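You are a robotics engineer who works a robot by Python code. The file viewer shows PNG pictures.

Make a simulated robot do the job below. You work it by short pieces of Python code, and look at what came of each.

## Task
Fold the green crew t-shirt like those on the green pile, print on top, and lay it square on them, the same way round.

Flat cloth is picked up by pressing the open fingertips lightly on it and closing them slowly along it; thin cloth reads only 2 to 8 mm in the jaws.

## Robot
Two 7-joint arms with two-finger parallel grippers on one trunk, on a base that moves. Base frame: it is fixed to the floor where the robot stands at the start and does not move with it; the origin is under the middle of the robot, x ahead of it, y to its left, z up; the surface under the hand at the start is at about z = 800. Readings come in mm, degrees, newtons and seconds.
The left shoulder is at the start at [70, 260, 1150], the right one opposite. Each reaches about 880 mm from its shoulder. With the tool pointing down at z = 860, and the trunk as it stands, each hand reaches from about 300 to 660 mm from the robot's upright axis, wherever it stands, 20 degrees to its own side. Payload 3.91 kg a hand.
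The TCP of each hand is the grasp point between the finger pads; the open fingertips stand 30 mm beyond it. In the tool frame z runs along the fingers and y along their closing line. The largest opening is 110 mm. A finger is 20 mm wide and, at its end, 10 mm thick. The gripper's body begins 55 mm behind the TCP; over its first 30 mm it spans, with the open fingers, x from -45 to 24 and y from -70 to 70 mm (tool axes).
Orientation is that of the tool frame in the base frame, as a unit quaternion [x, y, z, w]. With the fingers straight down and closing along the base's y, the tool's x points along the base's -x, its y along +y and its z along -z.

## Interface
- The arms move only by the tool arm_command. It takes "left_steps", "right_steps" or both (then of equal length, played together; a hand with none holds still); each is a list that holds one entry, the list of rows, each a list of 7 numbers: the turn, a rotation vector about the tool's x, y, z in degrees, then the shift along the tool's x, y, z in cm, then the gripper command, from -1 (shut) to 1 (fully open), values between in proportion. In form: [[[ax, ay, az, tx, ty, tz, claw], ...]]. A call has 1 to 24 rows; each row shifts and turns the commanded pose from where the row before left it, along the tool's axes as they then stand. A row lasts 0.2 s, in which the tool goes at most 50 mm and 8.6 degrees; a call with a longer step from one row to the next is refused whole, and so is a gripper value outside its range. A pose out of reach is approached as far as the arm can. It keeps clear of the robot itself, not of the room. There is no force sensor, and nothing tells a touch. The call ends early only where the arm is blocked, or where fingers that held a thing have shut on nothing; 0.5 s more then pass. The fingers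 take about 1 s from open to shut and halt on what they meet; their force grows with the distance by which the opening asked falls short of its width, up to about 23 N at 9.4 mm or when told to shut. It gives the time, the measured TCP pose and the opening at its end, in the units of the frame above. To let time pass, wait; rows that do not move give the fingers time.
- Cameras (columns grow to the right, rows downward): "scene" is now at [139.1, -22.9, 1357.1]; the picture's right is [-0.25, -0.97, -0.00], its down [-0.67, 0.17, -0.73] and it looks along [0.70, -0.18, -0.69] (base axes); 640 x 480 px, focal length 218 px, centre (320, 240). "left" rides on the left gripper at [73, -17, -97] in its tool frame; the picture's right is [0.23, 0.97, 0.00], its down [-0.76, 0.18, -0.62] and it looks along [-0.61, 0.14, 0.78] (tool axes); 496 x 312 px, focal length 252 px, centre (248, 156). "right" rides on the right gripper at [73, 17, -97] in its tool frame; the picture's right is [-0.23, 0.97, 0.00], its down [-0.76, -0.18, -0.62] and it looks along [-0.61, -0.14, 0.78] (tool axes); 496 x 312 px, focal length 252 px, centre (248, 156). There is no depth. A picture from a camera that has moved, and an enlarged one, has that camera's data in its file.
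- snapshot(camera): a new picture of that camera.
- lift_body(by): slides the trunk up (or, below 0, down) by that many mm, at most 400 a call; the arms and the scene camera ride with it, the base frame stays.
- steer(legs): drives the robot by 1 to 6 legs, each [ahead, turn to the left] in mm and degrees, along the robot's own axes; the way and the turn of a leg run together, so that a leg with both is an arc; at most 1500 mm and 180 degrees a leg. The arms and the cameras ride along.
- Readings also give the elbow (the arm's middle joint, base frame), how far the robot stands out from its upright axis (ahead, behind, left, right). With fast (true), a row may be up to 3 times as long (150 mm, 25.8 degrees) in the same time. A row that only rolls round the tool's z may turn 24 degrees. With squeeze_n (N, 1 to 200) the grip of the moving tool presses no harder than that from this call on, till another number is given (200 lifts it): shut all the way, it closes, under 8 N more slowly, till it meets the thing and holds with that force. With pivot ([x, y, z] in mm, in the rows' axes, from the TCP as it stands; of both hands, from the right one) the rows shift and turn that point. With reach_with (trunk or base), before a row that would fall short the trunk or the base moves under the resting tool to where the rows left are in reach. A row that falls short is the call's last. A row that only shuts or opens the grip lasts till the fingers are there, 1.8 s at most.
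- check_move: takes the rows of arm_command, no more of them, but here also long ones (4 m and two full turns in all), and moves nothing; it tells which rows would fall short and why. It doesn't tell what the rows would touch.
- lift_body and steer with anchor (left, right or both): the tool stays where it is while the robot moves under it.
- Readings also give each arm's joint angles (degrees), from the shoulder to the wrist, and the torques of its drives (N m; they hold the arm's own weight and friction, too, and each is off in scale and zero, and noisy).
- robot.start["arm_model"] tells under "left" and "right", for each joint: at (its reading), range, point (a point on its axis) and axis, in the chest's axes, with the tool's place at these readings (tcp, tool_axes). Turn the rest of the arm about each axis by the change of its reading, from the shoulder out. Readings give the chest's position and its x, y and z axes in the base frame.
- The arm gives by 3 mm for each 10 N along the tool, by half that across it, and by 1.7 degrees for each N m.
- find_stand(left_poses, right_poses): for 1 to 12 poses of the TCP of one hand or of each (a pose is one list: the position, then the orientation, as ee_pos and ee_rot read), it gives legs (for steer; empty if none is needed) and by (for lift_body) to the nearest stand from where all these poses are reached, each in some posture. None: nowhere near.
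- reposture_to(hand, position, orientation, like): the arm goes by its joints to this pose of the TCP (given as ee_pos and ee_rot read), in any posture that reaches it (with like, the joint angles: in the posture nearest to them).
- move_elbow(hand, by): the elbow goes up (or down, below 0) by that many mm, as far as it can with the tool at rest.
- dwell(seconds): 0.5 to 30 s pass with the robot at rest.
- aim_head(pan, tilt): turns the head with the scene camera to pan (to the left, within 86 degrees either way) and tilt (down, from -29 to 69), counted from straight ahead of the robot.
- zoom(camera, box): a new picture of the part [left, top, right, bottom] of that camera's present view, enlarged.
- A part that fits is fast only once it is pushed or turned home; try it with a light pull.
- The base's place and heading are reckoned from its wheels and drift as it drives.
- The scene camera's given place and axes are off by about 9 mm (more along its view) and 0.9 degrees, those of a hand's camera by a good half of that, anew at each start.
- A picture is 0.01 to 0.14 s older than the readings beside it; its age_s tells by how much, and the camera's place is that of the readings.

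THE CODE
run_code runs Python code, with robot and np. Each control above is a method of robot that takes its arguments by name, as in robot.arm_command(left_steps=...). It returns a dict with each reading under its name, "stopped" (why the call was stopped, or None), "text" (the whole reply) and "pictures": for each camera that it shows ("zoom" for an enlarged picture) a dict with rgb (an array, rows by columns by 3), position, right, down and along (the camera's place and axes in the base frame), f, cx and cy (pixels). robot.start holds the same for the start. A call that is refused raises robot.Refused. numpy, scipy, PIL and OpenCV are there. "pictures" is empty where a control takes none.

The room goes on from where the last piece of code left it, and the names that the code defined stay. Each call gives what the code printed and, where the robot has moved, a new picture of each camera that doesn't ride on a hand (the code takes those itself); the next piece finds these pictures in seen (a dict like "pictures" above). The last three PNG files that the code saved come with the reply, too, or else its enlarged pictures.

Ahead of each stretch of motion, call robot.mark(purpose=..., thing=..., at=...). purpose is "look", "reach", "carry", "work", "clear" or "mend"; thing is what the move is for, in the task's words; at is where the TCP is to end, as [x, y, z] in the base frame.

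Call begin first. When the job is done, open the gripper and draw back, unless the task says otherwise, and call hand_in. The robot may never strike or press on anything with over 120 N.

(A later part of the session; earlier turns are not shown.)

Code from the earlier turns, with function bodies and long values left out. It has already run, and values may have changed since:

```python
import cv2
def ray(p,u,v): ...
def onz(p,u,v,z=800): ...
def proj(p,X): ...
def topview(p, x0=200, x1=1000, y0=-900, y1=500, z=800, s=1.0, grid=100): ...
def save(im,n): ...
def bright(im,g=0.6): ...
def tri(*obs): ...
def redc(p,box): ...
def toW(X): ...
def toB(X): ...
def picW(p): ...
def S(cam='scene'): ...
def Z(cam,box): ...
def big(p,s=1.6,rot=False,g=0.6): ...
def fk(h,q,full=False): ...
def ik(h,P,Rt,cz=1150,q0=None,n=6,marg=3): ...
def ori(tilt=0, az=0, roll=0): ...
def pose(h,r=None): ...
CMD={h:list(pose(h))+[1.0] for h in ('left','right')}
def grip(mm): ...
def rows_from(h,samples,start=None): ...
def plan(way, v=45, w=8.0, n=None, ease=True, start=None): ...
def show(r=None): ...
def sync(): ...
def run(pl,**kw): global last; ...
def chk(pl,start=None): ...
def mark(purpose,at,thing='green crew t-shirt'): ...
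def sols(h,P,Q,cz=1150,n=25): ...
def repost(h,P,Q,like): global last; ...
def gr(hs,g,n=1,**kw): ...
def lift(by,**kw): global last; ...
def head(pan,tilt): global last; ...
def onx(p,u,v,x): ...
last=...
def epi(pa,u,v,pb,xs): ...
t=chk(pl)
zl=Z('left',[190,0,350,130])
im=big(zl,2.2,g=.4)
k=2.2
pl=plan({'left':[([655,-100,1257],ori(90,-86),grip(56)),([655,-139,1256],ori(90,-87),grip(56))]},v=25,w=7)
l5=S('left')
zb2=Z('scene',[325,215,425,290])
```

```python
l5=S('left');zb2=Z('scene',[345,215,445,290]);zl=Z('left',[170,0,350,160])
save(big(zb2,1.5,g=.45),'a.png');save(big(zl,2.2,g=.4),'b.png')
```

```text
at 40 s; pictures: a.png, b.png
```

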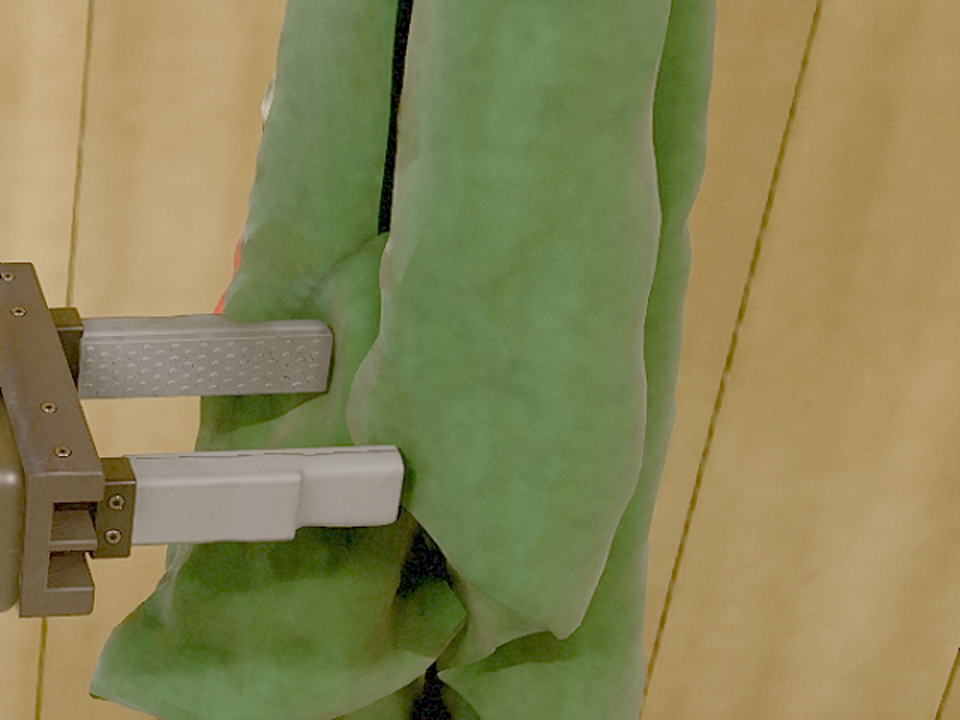

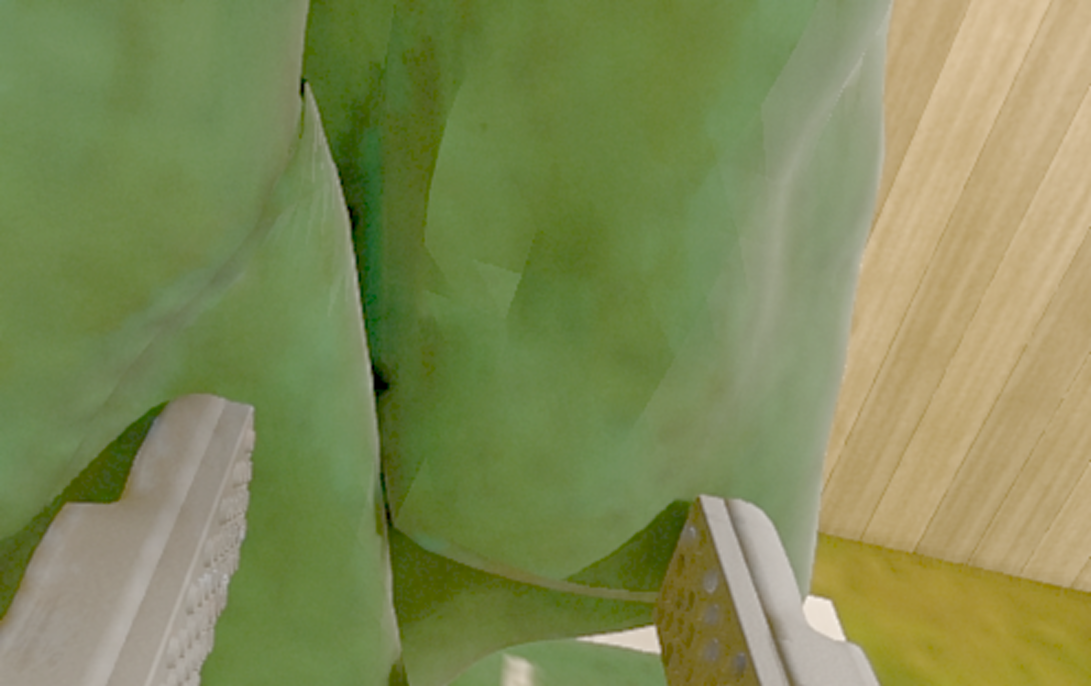

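```python
E=np.array([648,-150,1240.])
for roll in (90,-90):
  for t in (140,130):
    Q=ori(t,-57,roll);z=Q.apply([0,0,1]);tip=E+[3,-3,28];P=tip-30*z
    print(roll,t,'x',Q.apply([1,0,0]).round(2),P.round())
    chk(plan({'left':[([640,-70,1240],ori(95,-78,roll*0.15),None),(P-70*z,Q,None),(P,Q,None)]}))
    print(ik('left',P,Q,cz=1350,q0=last['left_joint angles']))
```

```text
90 140 x [-0.84 -0.54  0.  ] [ 640. -137. 1245.]
17 rows: left hand would fall short: row 14 (row 14: joint 5, 7 at its end (1 is at the shoulder); short by 3.0 mm and 4.0 degrees; another posture of the arm reaches the last pose; with reach_with the robot looks for a place from which the rows are in reach)
(np.float64(0.0), array([ 45., -11., -53.,  55.,  23.,  44., 132.]))
90 130 x [-0.84 -0.54  0.  ] [ 638. -134. 1249.]
17 rows: left hand would fall short: row 13, 14, 15 (row 13: joint 5, 7 at its end (1 is at the shoulder); short by 2.0 mm and 3.0 degrees; another posture of the arm reaches the last pose; with reach_with the robot looks for a place from which the rows are in reach)
(np.float64(0.0), array([ 48.,  -2., -65.,  67.,  27.,  26., 138.]))
-90 140 x [0.84 0.54 0.  ] [ 640. -137. 1245.]
15 rows: every row is in reach
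(np.float64(0.0), array([ 43., -11., -48.,  56.,  15.,  45., -54.]))
-90 130 x [0.84 0.54 0.  ] [ 638. -134. 1249.]
15 rows: every row is in reach
(np.float64(0.0), array([ 45.,  -3., -57.,  68.,  18.,  27., -49.]))
at 40 s; pictures: scene
```

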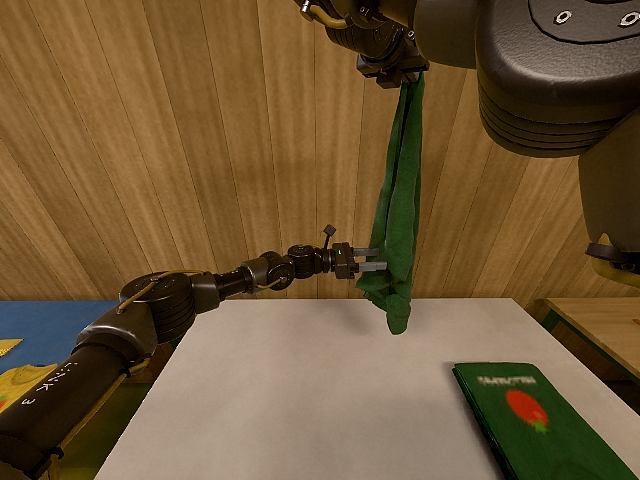

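```python
Q=ori(135,-57,-90);z=Q.apply([0,0,1]);tip=E+[3,-3,28];P=tip-30*z
mark('mend',P)
pl=plan({'left':[([635,-70,1240],ori(95,-78,-15),None),(P-75*z,Q,grip(56))]})
run(pl);last=robot.dwell(seconds=2.0);show()
l5=S('left');zb2=Z('scene',[335,215,435,290])
save(big(zb2,1.5,g=.45),'a.png');save(big(l5,2.2,g=.4),'b.png')
```

```text
left [ 610.7  -91.1 1195.7] z [ 0.39 -0.59  0.71] y [-0.39  0.59  0.71] gap 55.9 err [ 0.2 -0.3  1.9] 0.2 q [39, 1, -60, 69, 27, 38, -46]
right [ 678.8 -170.2 1671.3] z [ 0.78 -0.61 -0.17] y [-0.62 -0.79 -0.  ] gap 4.3 err [-1.2 -0.2  1.3] 0.1 q [142, -14, -129, 34, -84, -9, -22]
t 45.5 chest [   0.   -0. 1351.] stopped None
at 46 s; pictures: scene, a.png, b.png
```

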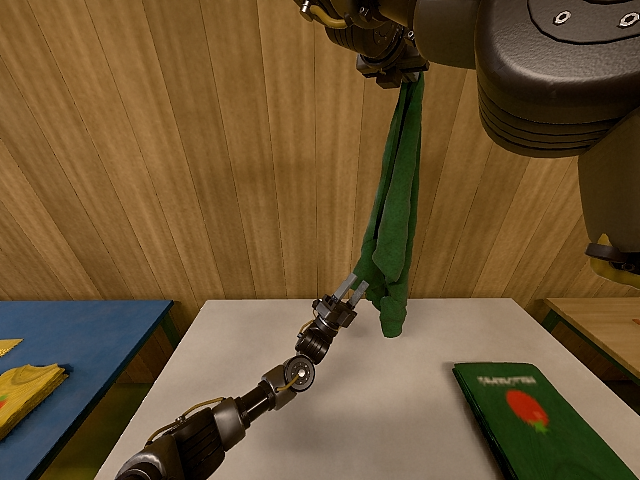

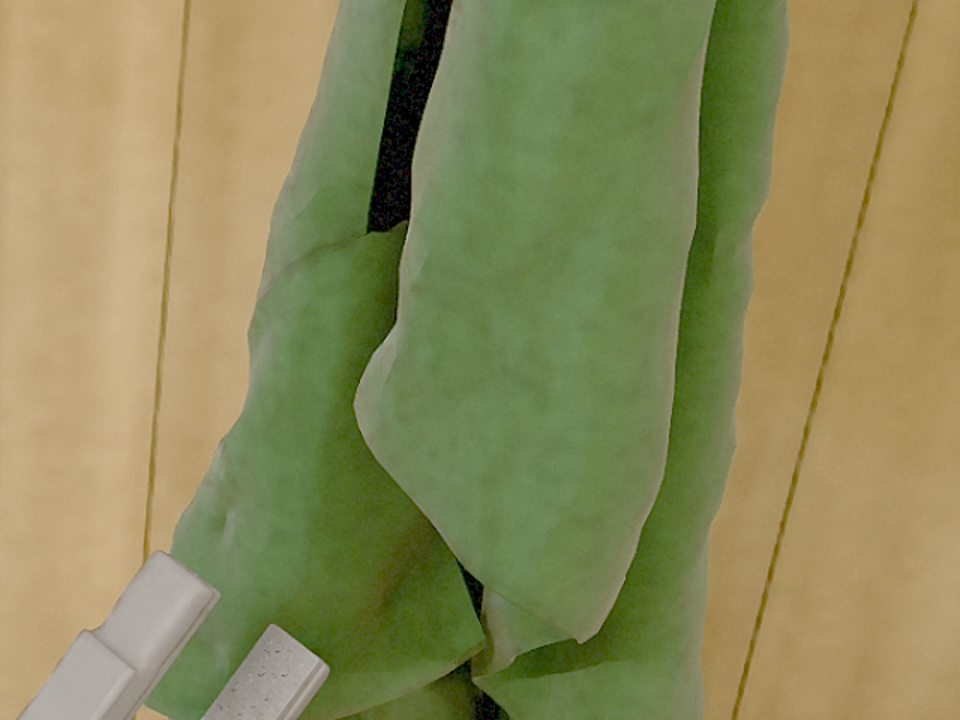

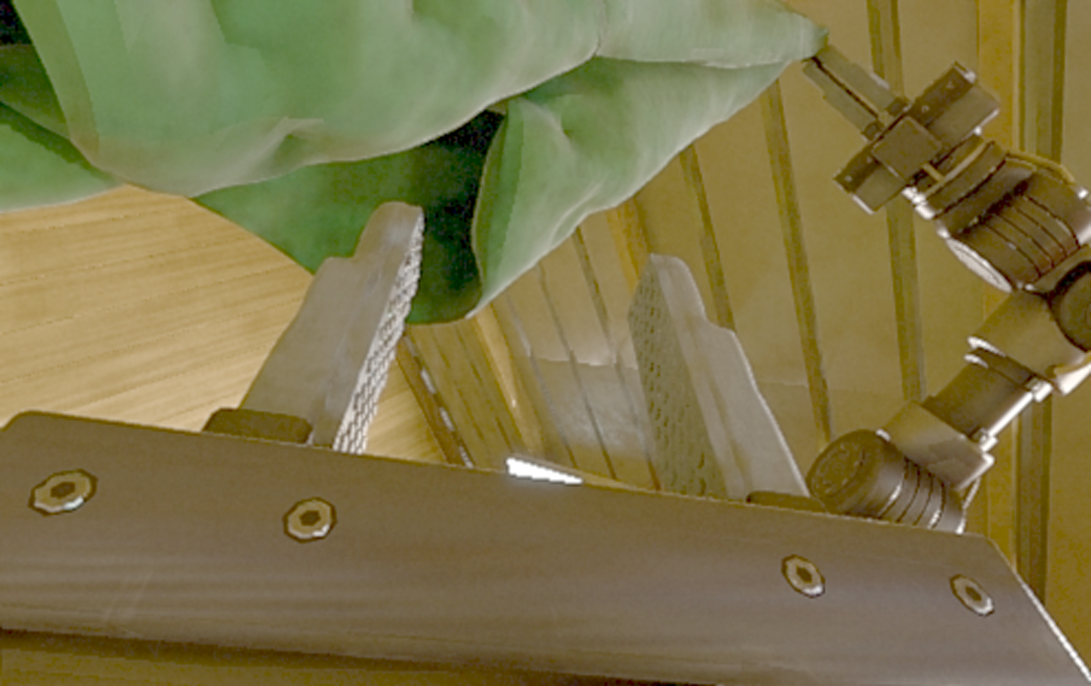

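```python
zb2=Z('scene',[335,215,435,290]);zl=Z('left',[160,20,320,160])
im=big(zl,2.2,g=.35);k=2.2
for n,a,col in (('A',(356,405),(255,255,0)),('A1',(375,452),(255,0,0)),('A2',(410,498),(0,255,255)),('B',(585,640),(255,0,255))):
    for x in range(590,720,10):
        X=onx(zb2,a[0]/1.5,a[1]/1.5,x);uv=proj(zl,X)*k
        cv2.circle(im,tuple(int(t) for t in uv),2,col,-1)
        if x%20==0: cv2.putText(im,str(x),(int(uv[0])-10,int(uv[1])-5),0,0.35,col,1)
save(im,'a.png');save(big(zb2,1.5,g=.45),'b.png')
```

```text
at 46 s; pictures: a.png, b.png
```

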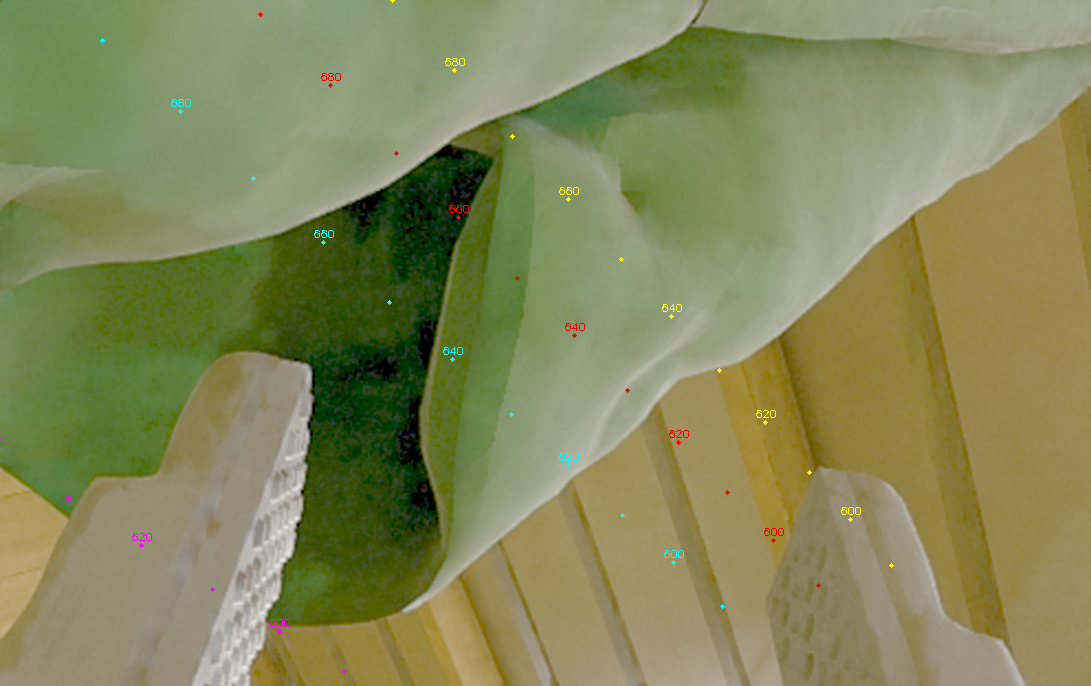

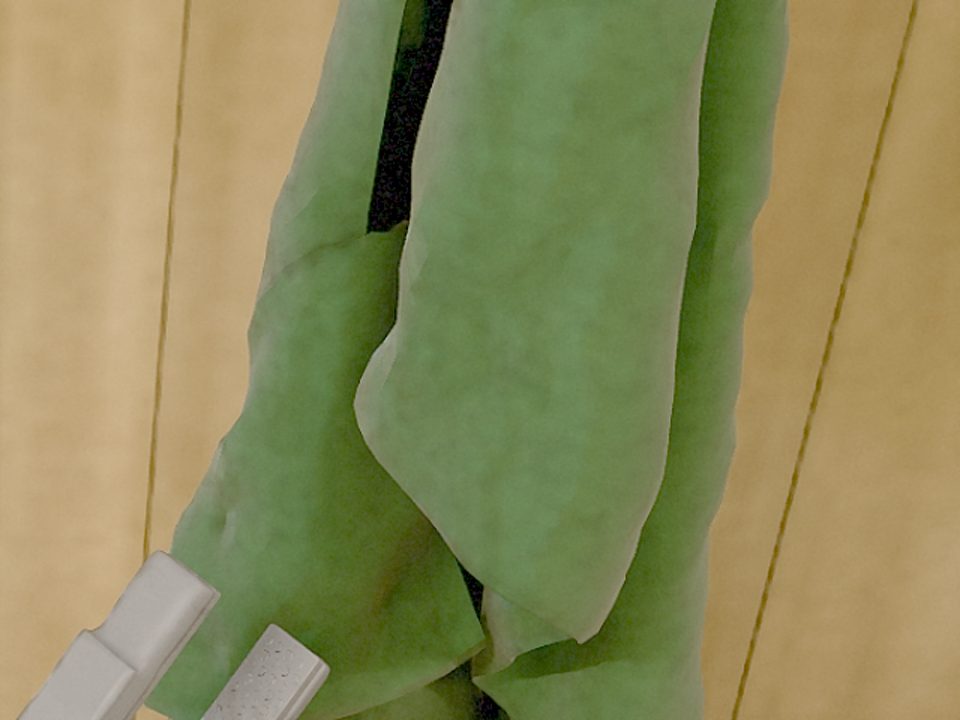

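```python
print(onx(zb2,375/1.5,452/1.5,659).round(),onx(zb2,410/1.5,498/1.5,643).round())
tip=np.array([657,-160,1268.]);P=tip-30*z
mark('reach',P)
pl=plan({'left':[(P-40*z,Q,grip(56)),(P,Q,grip(56))]},v=25)
run(pl)
l5=S('left');zb2=Z('scene',[335,215,435,290])
save(big(zb2,1.3,g=.45),'a.png');save(big(l5,2,g=.4),'b.png')
```

```text
[ 659. -152. 1244.] [ 643. -159. 1239.]
at 48 s; pictures: scene, a.png, b.png
```

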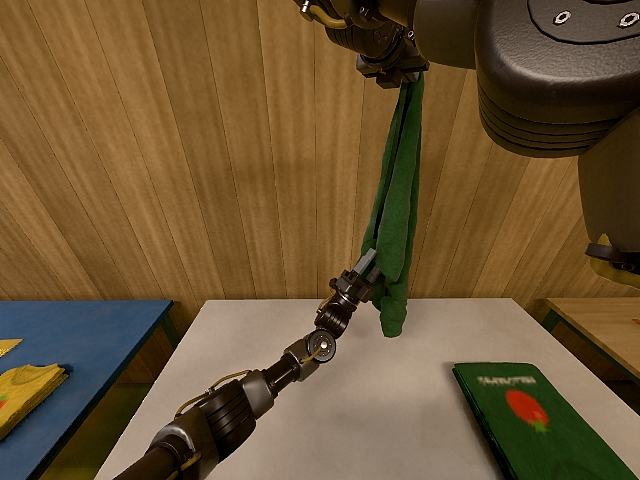

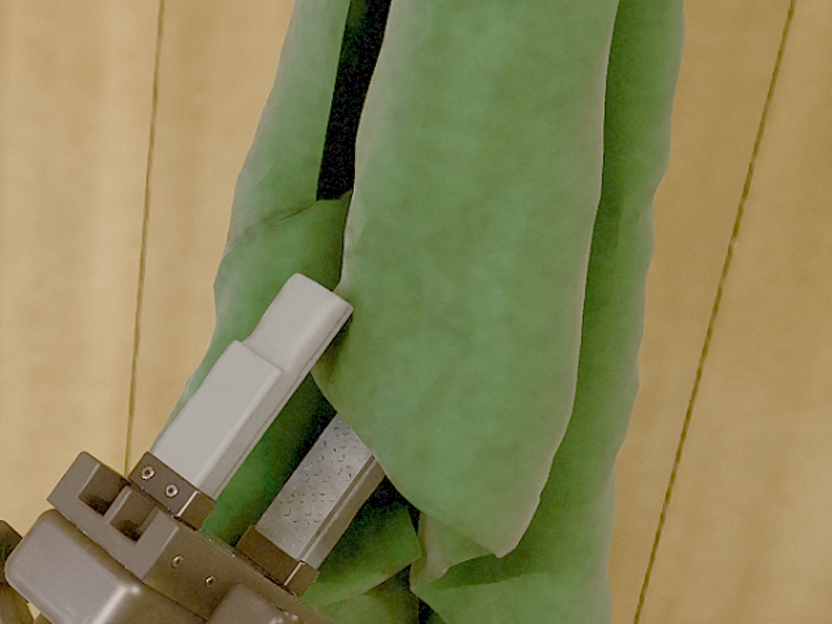

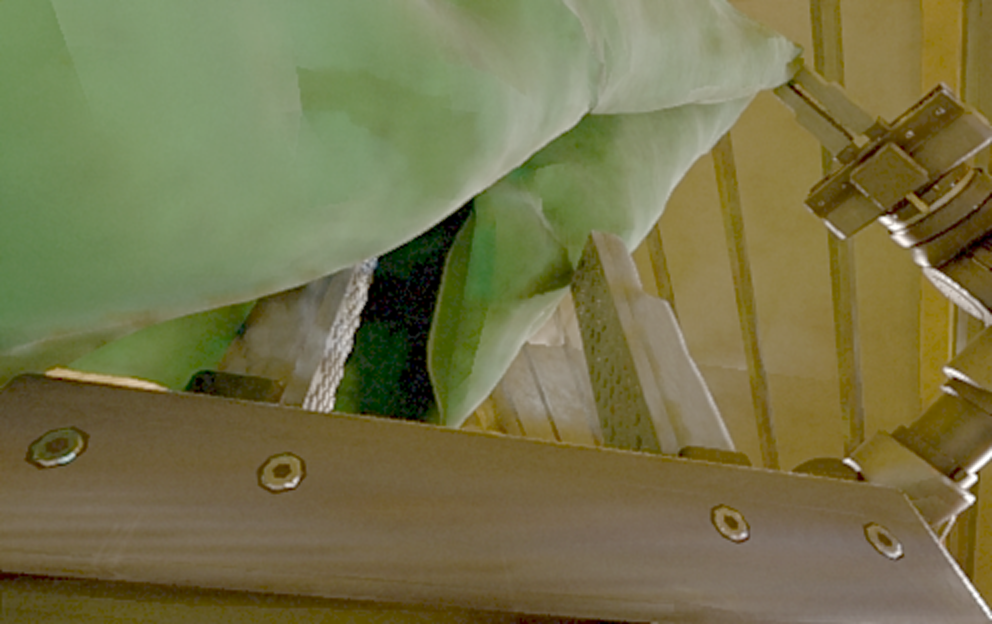

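```python
mark('work',[620,280,1440])
gr(['left'],-1);show()
def T(tip,Q,g=None): return (np.array(tip,float)-Q.apply([0,0,30]),Q,g)
pl=plan({'left':[T([600,-40,1290],ori(125,-62,-65)),T([610,130,1370],ori(100,-70,-30)),T([650,245,1440],ori(75,-70,0))],
         'right':[T([690,-175,1640],ori(78,-25)),T([670,-150,1610],ori(68,5)),T([650,-130,1570],ori(60,35))]},v=40,w=7)
print([int(np.linalg.norm(a[0]+a[1].apply([0,0,30])-b[0]-b[1].apply([0,0,30]))) for a,b in zip(pl['left'],pl['right'])])
t=chk(pl)
if 'every row' in t and last['left_finger_gap']>0.8:
    run(pl);show()
    za=Z('scene',[170,40,450,350]);save(big(za,1.7,g=.5),'a.png')
```

```text
left [ 645.8 -142.2 1248.1] z [ 0.39 -0.59  0.71] y [-0.38  0.59  0.71] gap 2.5 err [0.3 0.  1.3] 0.1 q [47, -8, -58, 59, 25, 36, -45]
right [ 678.8 -170.3 1671.2] z [ 0.78 -0.61 -0.17] y [-0.62 -0.79 -0.  ] gap 4.3 err [-1.2 -0.3  1.2] 0.1 q [142, -14, -129, 34, -84, -9, -22]
t 48.5 chest [   0.   -0. 1351.] stopped None
[397, 393, 390, 387, 383, 379, 375, 373, 372, 372, 374, 376, 379, 383, 388, 394, 396]
17 rows: every row is in reach
left [ 639.1  272.4 1449.1] z [ 0.33 -0.91 -0.26] y [-0.94 -0.34  0.  ] gap 2.5 err [-1.   0.2  1.3] 0.3 q [108, 54, -84, 80, -36, 45, -95]
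right [ 627.7 -145.6 1586.1] z [ 0.71  0.49 -0.5 ] y [ 0.57 -0.82  0.  ] gap 4.2 err [-1.  -0.7  1.1] 0.3 q [143, 31, -106, 85, -49, 17, -52]
t 52.4 chest [   0.   -0. 1350.] stopped None
at 52 s; pictures: scene, a.png
```

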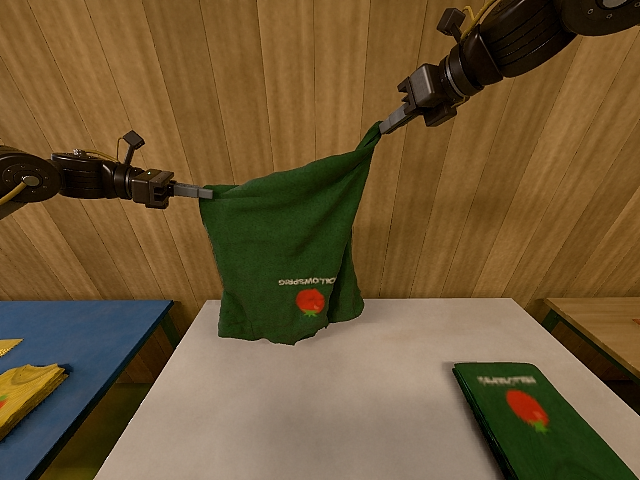

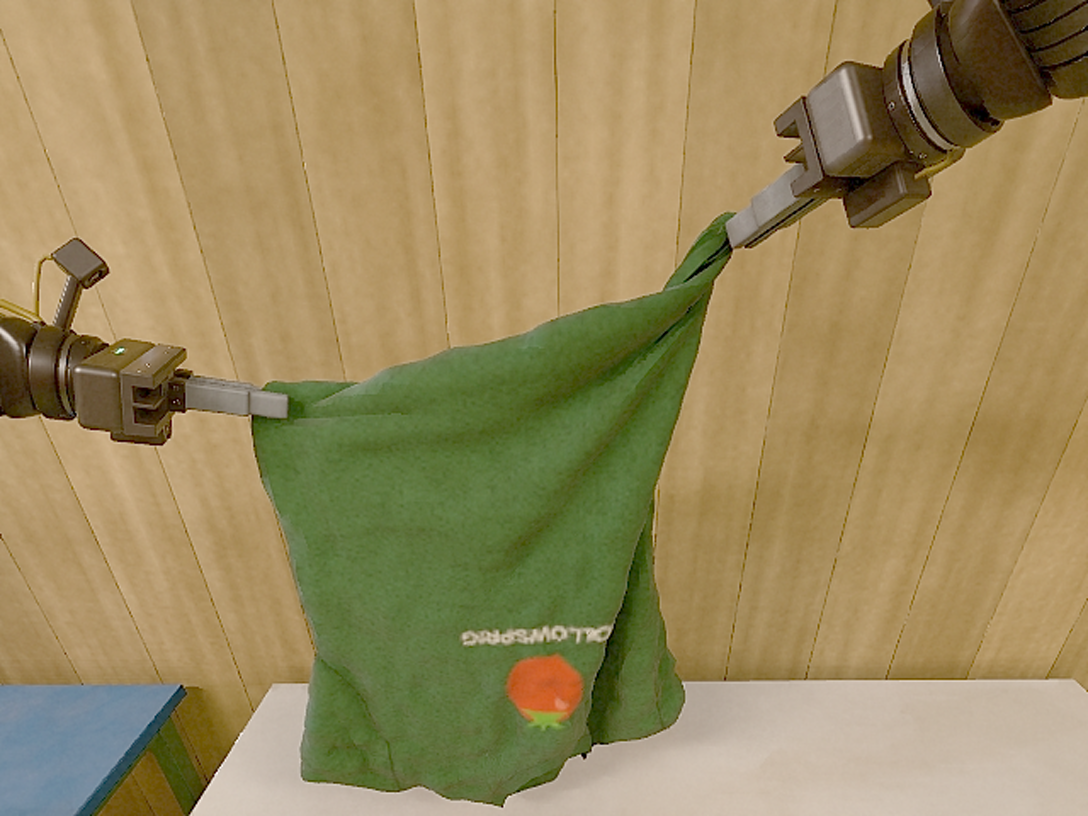

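```python
za=Z('scene',[320,110,400,190]);zb=Z('scene',[180,150,400,350])
l6=S('left');r6=S('right')
save(big(za,1.3,g=.4),'a.png');save(big(zb,1.7,g=.45),'b.png');save(np.vstack([big(l6,1.8,g=.45),big(r6,1.8,g=.45)]),'c.png')
```

```text
at 56 s; pictures: a.png, b.png, c.png
```

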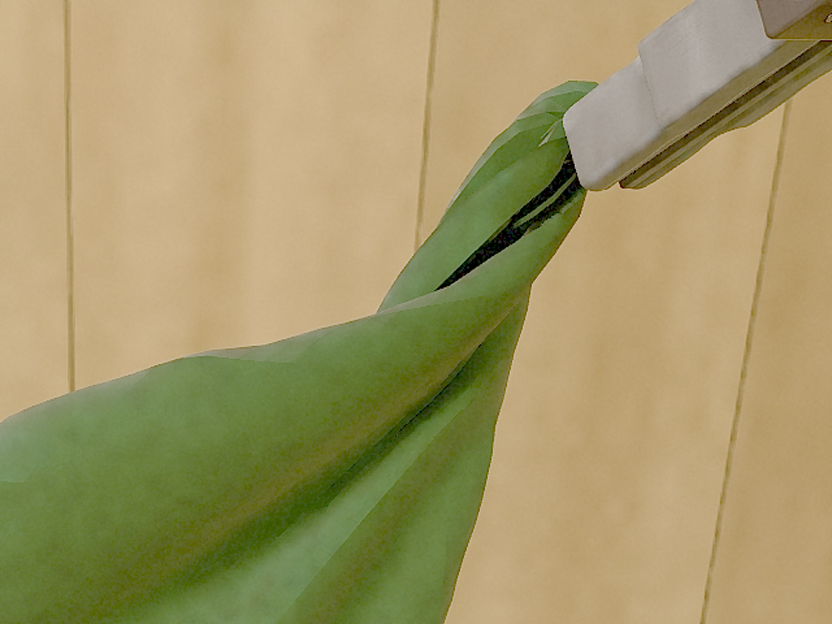

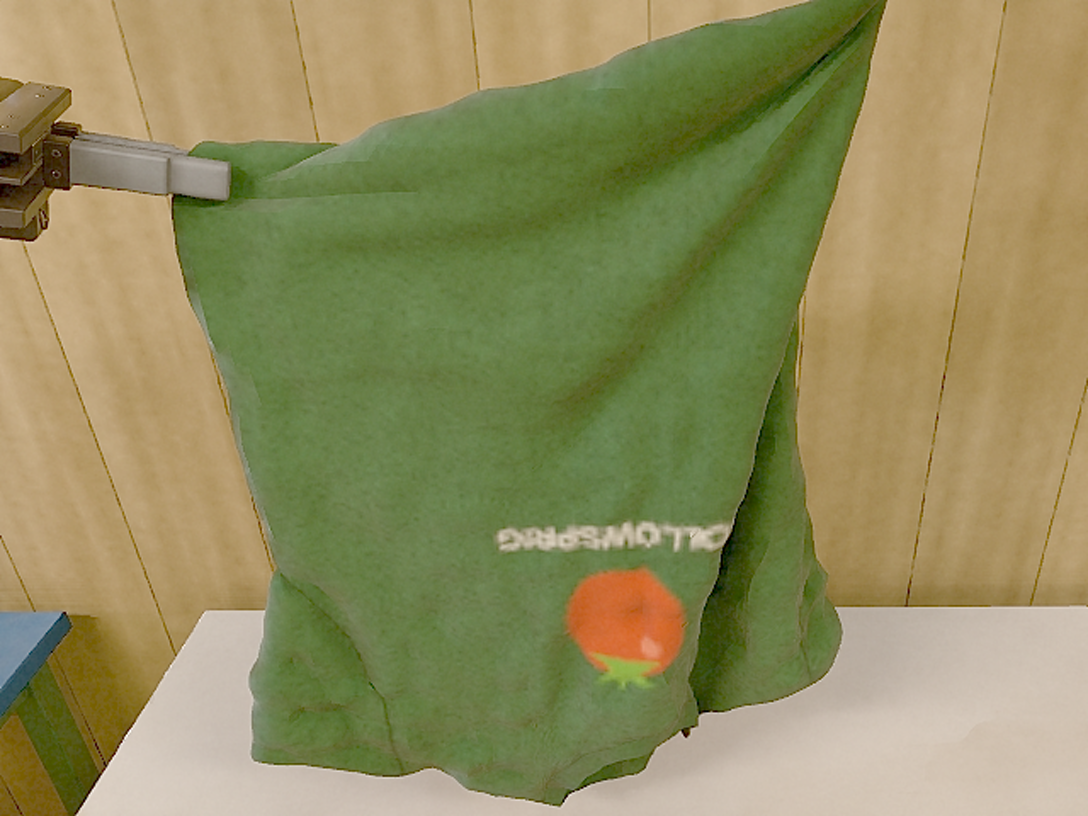

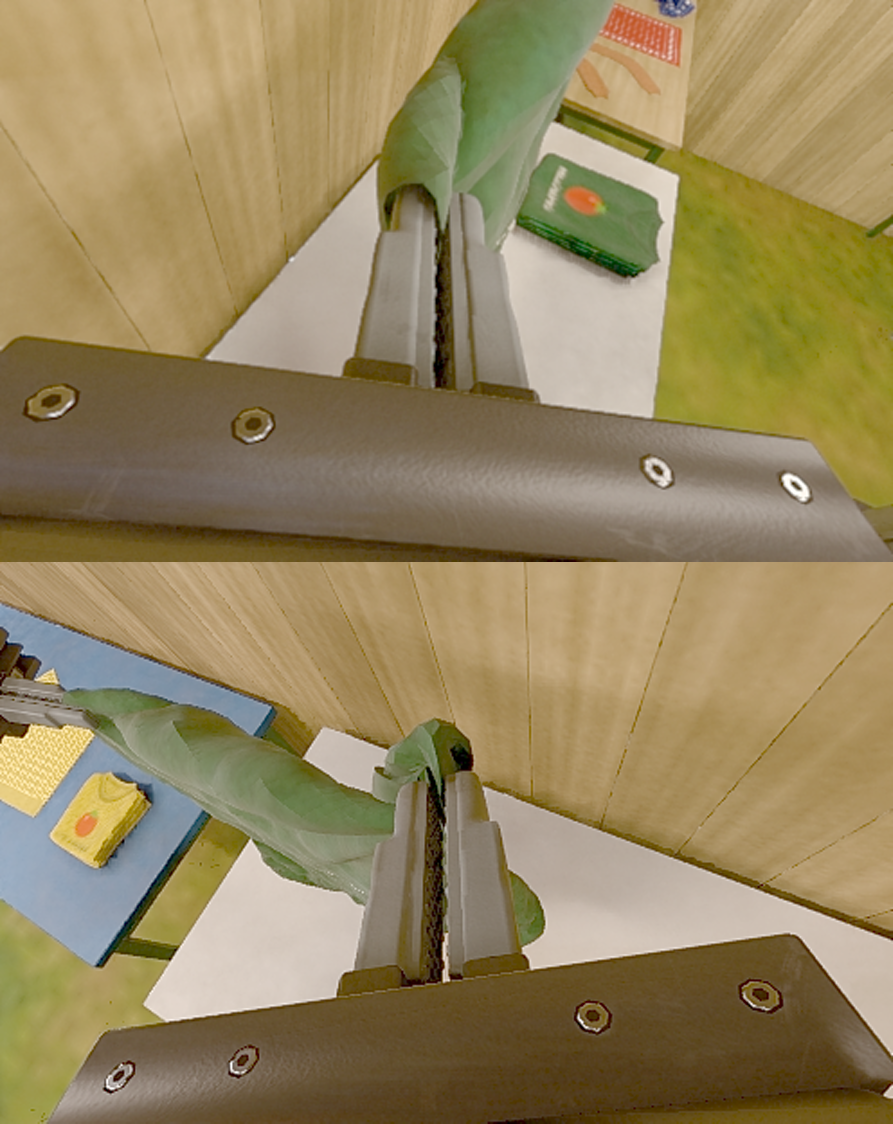

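```python
for n,a in dict(neck=(565,803),sh=(400,770),cuff=(255,765),pit=(275,572),tom=(625,625),rs=(840,640)).items(): print(n,onx(zb,a[0]/1.7,a[1]/1.7,650).round())
def tipdist(pl): return [int(np.linalg.norm(a[0]+a[1].apply([0,0,30])-b[0]-b[1].apply([0,0,30]))) for a,b in zip(pl['left'],pl['right'])]
way={'right':[T([890,-150,1455],ori(80,0,10)),T([740,-155,1310],ori(55,0,40)),T([540,-160,1110],ori(25,0,90)),T([380,-165,935],ori(5,0,125)),T([255,-165,815],ori(0,0,140))],
     'left':[T([890,235,1325],ori(80,-32,0)),T([740,232,1180],ori(65,-45,10)),T([540,228,980],ori(45,-60,35)),T([400,226,835],ori(35,-65,50)),T([380,226,815],ori(35,-65,55))]}
pl=plan(way,v=40,w=8);print(tipdist(pl));t=chk(pl)
```

```text
neck [650.  86. 895.]
sh [650. 222. 937.]
cuff [650. 341. 944.]
pit [ 650.  282. 1151.]
tom [ 650.   30. 1099.]
rs [ 650. -133. 1084.]
[396, 395, 394, 394, 394, 396, 399, 405, 406, 406, 407, 407, 408, 408, 409, 410, 410, 410, 410, 410, 409, 409, 410, 410, 410, 407, 404, 401, 400, 401, 406, 410]
32 rows: every row is in reach
at 56 s; pictures: scene
```

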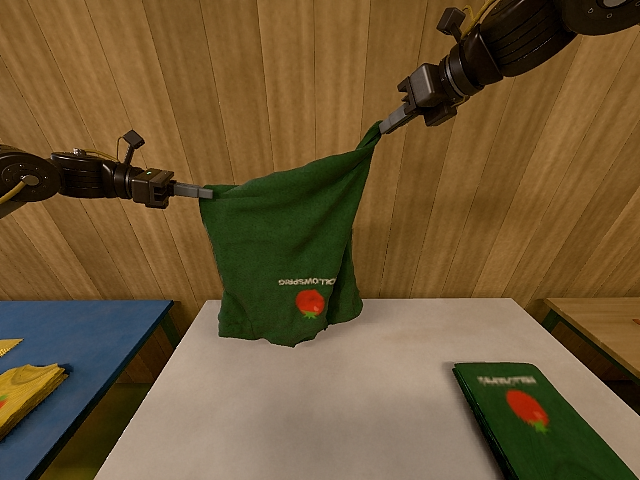

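```python
def steer(legs,**kw):
    global last
    last=robot.steer(legs=legs,**kw);sync();show()
mark('work',[245,-165,845])
steer([[50,0]])
way={'right':[T([960,-150,1510],ori(82,0,10)),T([760,-155,1325],ori(55,0,40)),T([545,-160,1115],ori(25,0,90)),T([375,-165,940],ori(5,0,125)),T([245,-165,815],ori(0,0,140))],
     'left':[T([960,235,1380],ori(82,-28,0)),T([760,232,1195],ori(65,-45,10)),T([545,228,985],ori(45,-60,35)),T([392,226,830],ori(35,-65,50)),T([372,226,815],ori(35,-65,55))]}
pl=plan(way,v=40,w=8);print(tipdist(pl));t=chk(pl)
```

```text
left [ 697.9  272.7 1444.2] z [ 0.33 -0.91 -0.26] y [-0.94 -0.34  0.  ] gap 2.5 err [0. 0. 0.] 0.0 q [108, 54, -84, 80, -36, 45, -95]
right [ 687.9 -144.6 1581.2] z [ 0.71  0.5  -0.51] y [ 0.57 -0.82 -0.  ] gap 4.2 err [0. 0. 0.] 0.0 q [143, 31, -106, 85, -49, 17, -51]
t 57.1 chest [  58.    0. 1350.] stopped None
[396, 395, 394, 394, 394, 396, 400, 405, 406, 406, 407, 407, 407, 408, 408, 409, 409, 410, 410, 410, 410, 409, 409, 410, 411, 412, 412, 410, 406, 402, 400, 402, 407, 411]
34 rows: left hand would fall short: row 21, 22, 23, 24 (row 21: joint 3, 7 at its end (1 is at the shoulder); short by 22.0 mm and 4.0 degrees; another posture of the arm reaches the last pose; with reach_with the robot looks for a place from which the rows are in reach)
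at 57 s; pictures: scene
```

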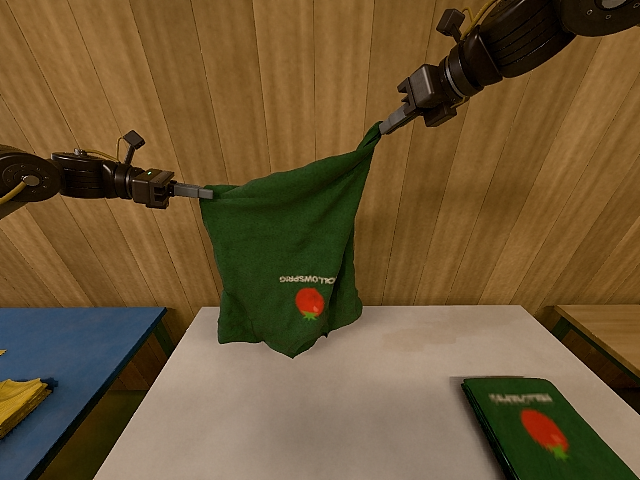

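```python
head(0,50);sync();show()
way={'right':[T([960,-150,1510],ori(82,0,10)),T([760,-155,1325],ori(55,0,40)),T([545,-160,1115],ori(25,0,90)),T([375,-165,940],ori(5,0,125)),T([245,-165,815],ori(0,0,140))],
     'left':[T([960,235,1380],ori(82,-28,0)),T([760,232,1195],ori(65,-45,10)),T([545,228,985],ori(45,-60,25)),T([392,226,830],ori(35,-65,33)),T([372,226,815],ori(35,-65,35))]}
pl=plan(way,v=40,w=8);t=chk(pl)
if 'every row' in t:
    k=10
    run({h:s[:k] for h,s in pl.items()});show()
    s4=S();save(big(s4,1.6),'a.png')
    run({h:s[k:] for h,s in pl.items()});show()
    s5=S();save(big(s5,1.6),'b.png')
```

```text
left [ 688.3  272.8 1448.7] z [ 0.33 -0.91 -0.26] y [-0.94 -0.34 -0.  ] gap 2.5 err [0. 0. 0.] 0.0 q [108, 54, -84, 81, -36, 44, -95]
right [ 677.5 -145.2 1585.5] z [ 0.71  0.49 -0.5 ] y [ 0.57 -0.82  0.  ] gap 4.2 err [0. 0. 0.] 0.0 q [143, 31, -106, 85, -49, 17, -52]
t 62.1 chest [  49.    0. 1350.] stopped None
34 rows: every row is in reach
left [ 898.7  248.5 1340. ] z [ 0.81 -0.54 -0.22] y [-0.57 -0.82 -0.06] gap 2.5 err [-0.4 -1.   1.1] 0.3 q [94, 34, -87, 57, -20, 10, -96]
right [ 894.1 -151.8 1469.2] z [ 0.96 -0.03 -0.29] y [-0.13 -0.94 -0.32] gap 4.0 err [-1.  -0.2  0.3] 0.2 q [118, 10, -106, 53, -45, -23, -30]
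t 65.3 chest [  50.    0. 1351.] stopped None
left [364.3 239.6 840.2] z [ 0.24 -0.53 -0.82] y [-0.94  0.08 -0.33] gap 2.5 err [-0.4 -2.   0.6] 0.4 q [50, 59, -117, 117, -2, -23, -168]
right [ 242.9 -164.1  847.5] z [ 0.  0. -1.] y [-0.64  0.76  0.  ] gap 4.0 err [-2.1  0.9  2.5] 0.2 q [56, 14, -121, 130, -84, -50, 173]
t 72.2 chest [  49.   -0. 1350.] stopped None
at 72 s; pictures: scene, a.png, b.png
```

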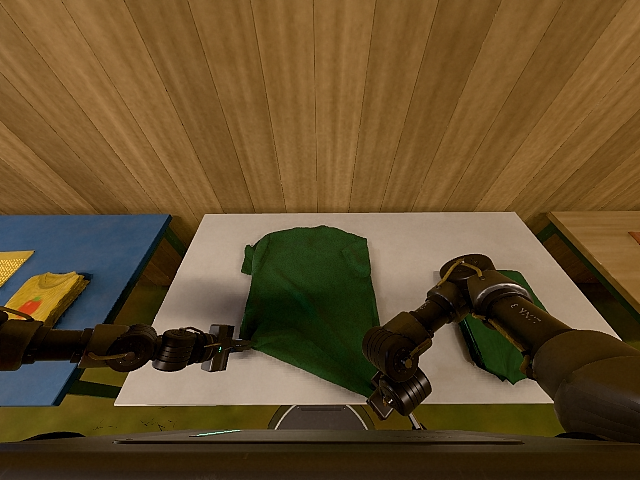

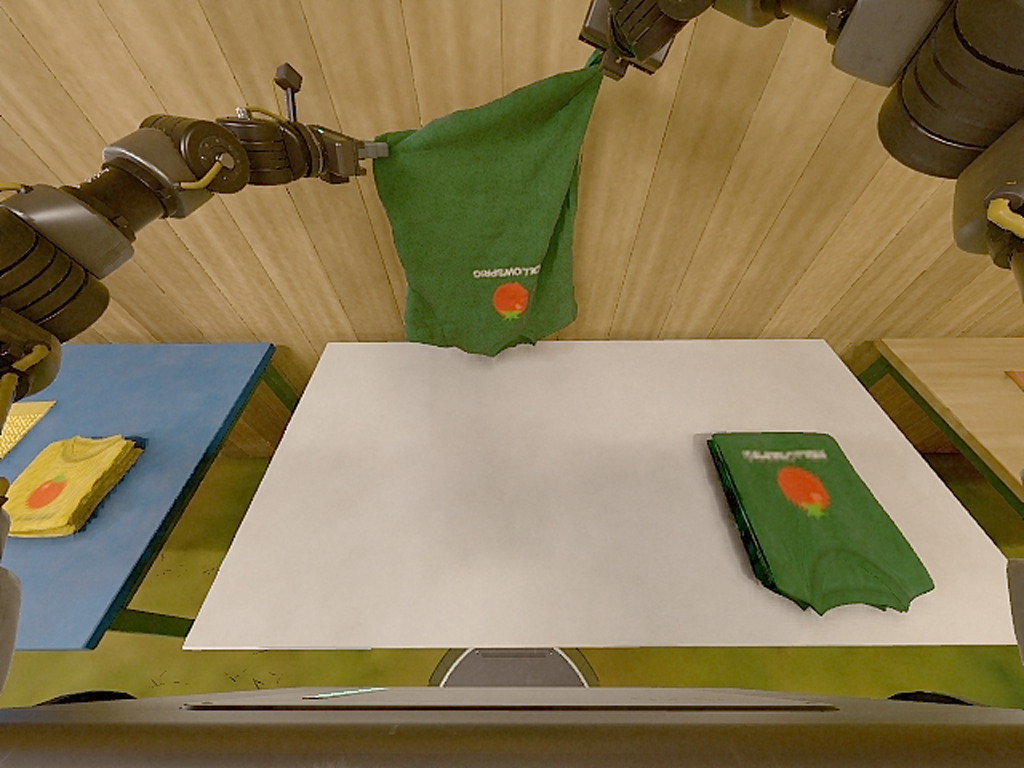

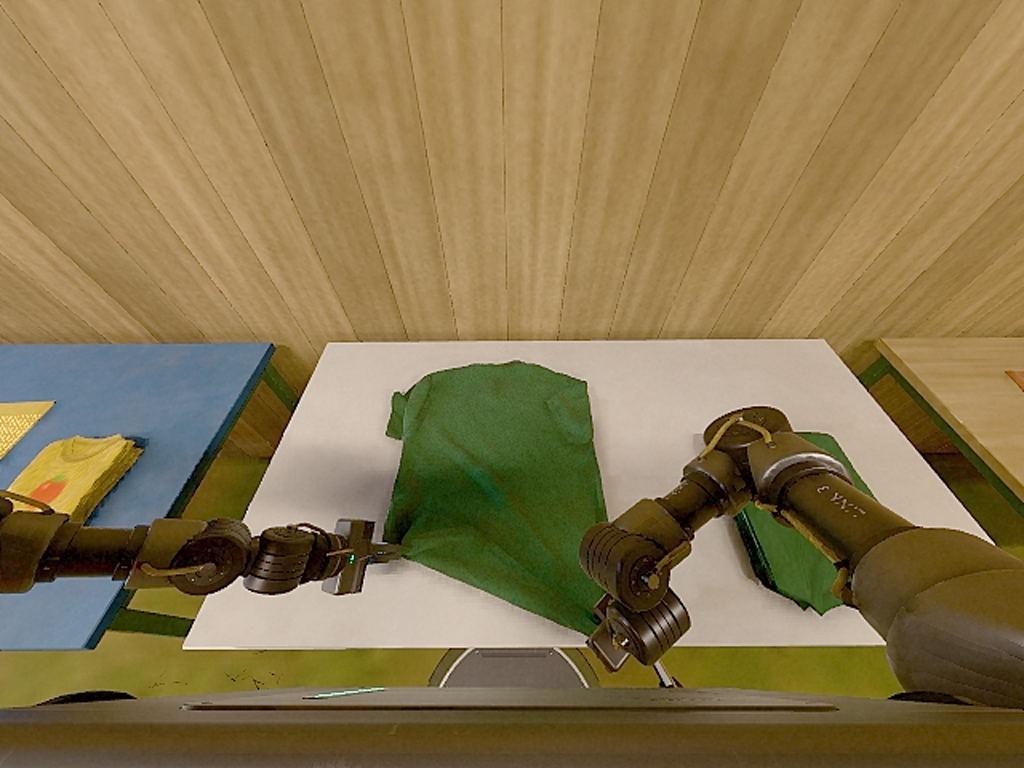

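```python
za=Z('scene',[215,215,425,410])
save(bright(topview(za,200,1000,-350,450,z=803,s=1.3,grid=100),.5),'a.png')
zb=Z('scene',[225,215,385,295]);save(big(zb,1.8,g=.45),'b.png')
zc=Z('scene',[225,290,405,410]);save(big(zc,1.8,g=.45),'c.png')
```

```text
at 72 s; pictures: a.png, b.png, c.png
```

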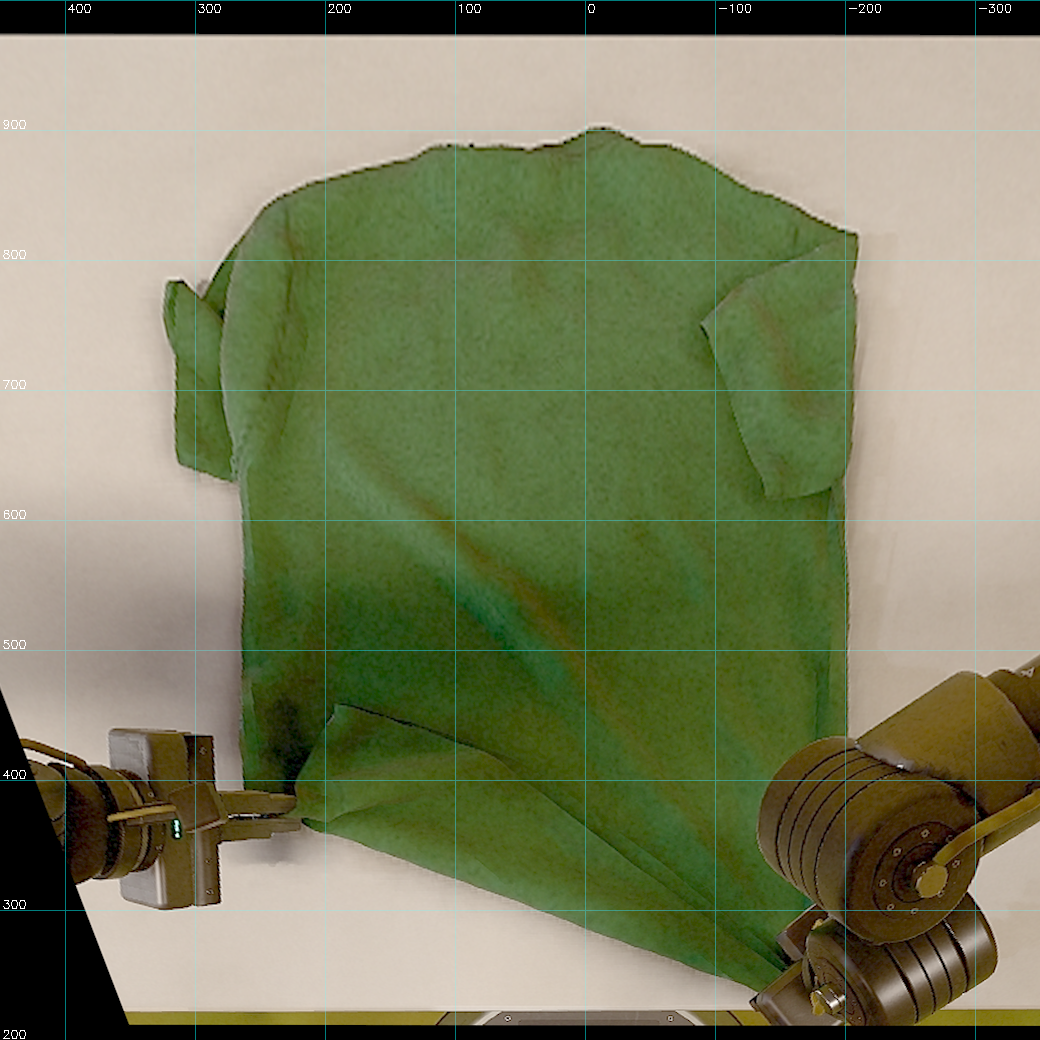

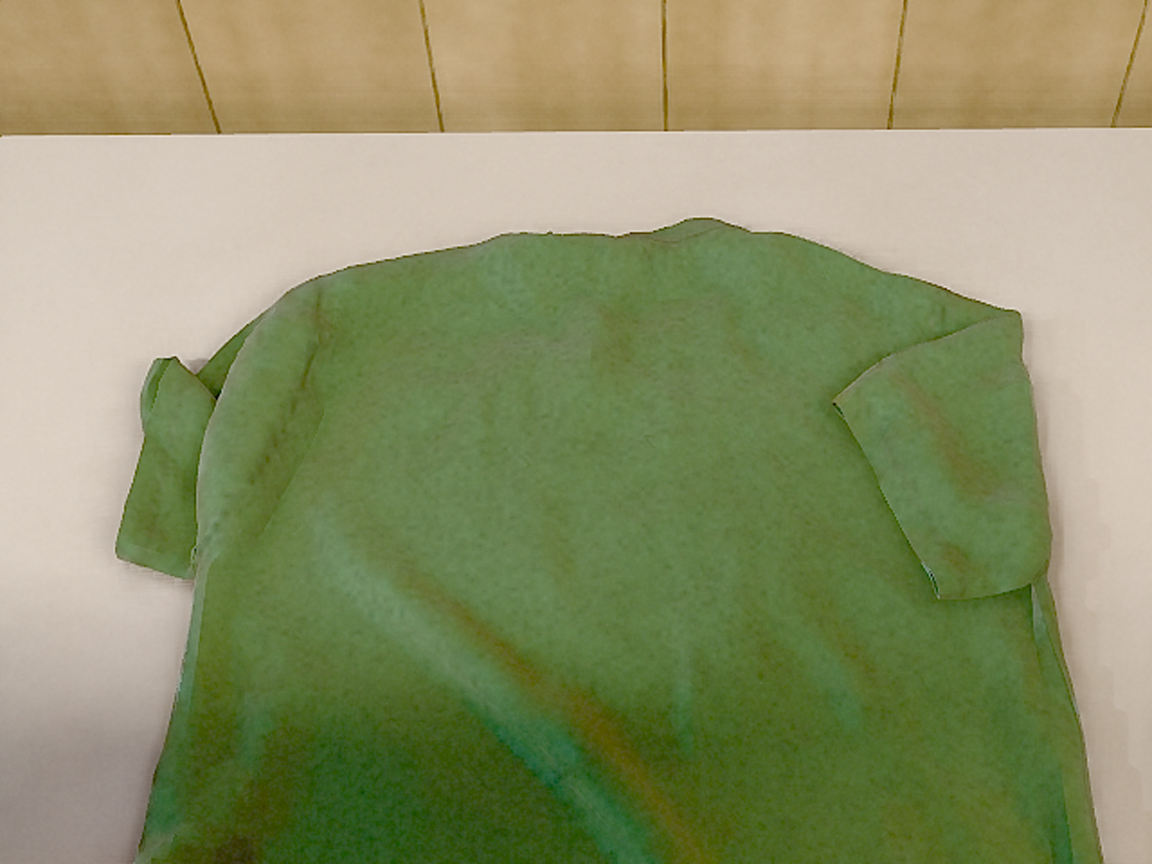

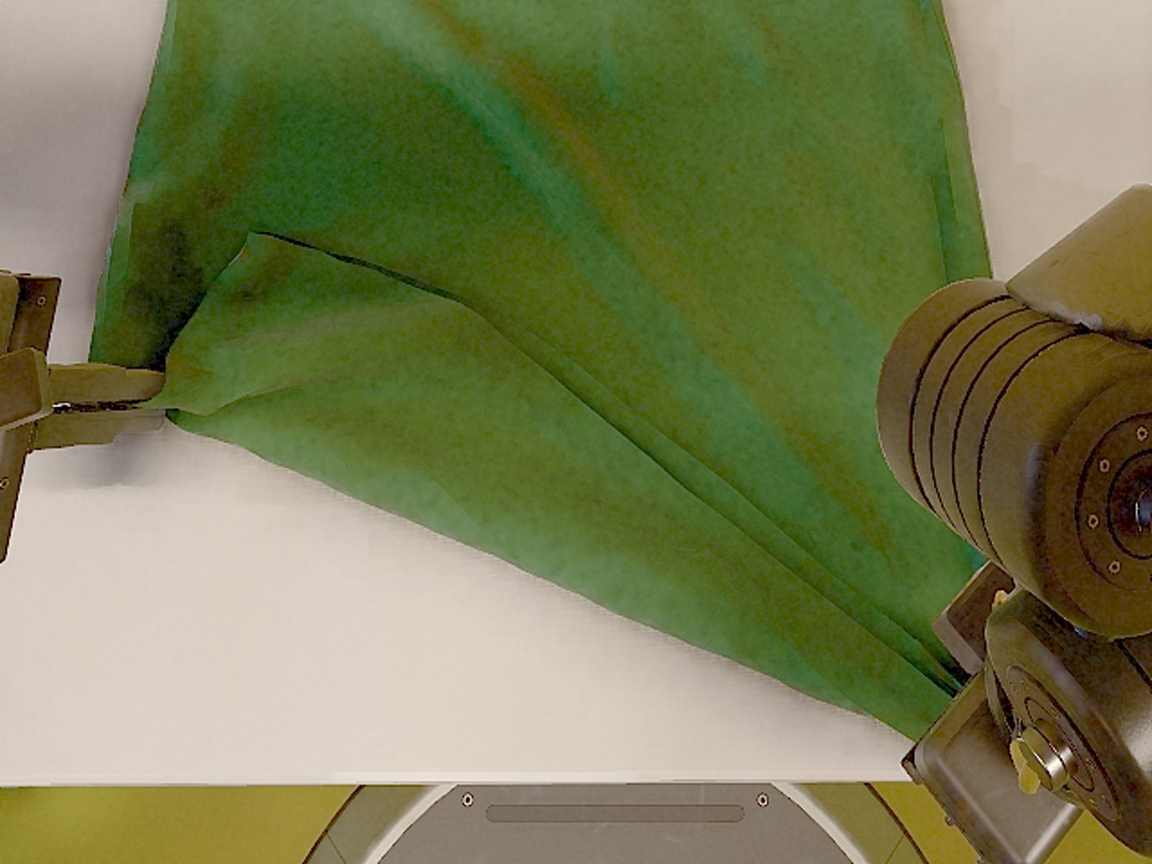

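```python
mark('reach',[437,185,835])
gr(['left'],grip(30))
P,Q,_=CMD['left']
Qc=ori(0,-10)
pl=plan({'left':[(P-Q.apply([0,0,50])+[0,10,5],Q,grip(36)),T([425,195,880],Qc,grip(40))]},v=35)
t=chk(pl)
if 'every row' in t:
    run(pl);show()
    l7=S('left');za=Z('scene',[225,290,405,410]);r7=S('right')
    save(big(l7,2,g=.5),'a.png');save(big(za,1.6,g=.45),'b.png');save(big(r7,2,g=.45),'c.png')
```

```text
15 rows: every row is in reach
left [425.2 193.4 910.4] z [-0. -0. -1.] y [-0.17 -0.99  0.  ] gap 39.6 err [ 0.2 -1.6  0.4] 0.4 q [82, 26, -121, 118, -62, -22, -10]
right [ 242.8 -163.8  847.6] z [ 0.  0. -1.] y [-0.64  0.76  0.  ] gap 4.0 err [-2.2  1.2  2.6] 0.2 q [56, 14, -121, 130, -84, -50, 173]
t 76.5 chest [  49.    0. 1350.] stopped None
at 77 s; pictures: scene, a.png, b.png, c.png
```

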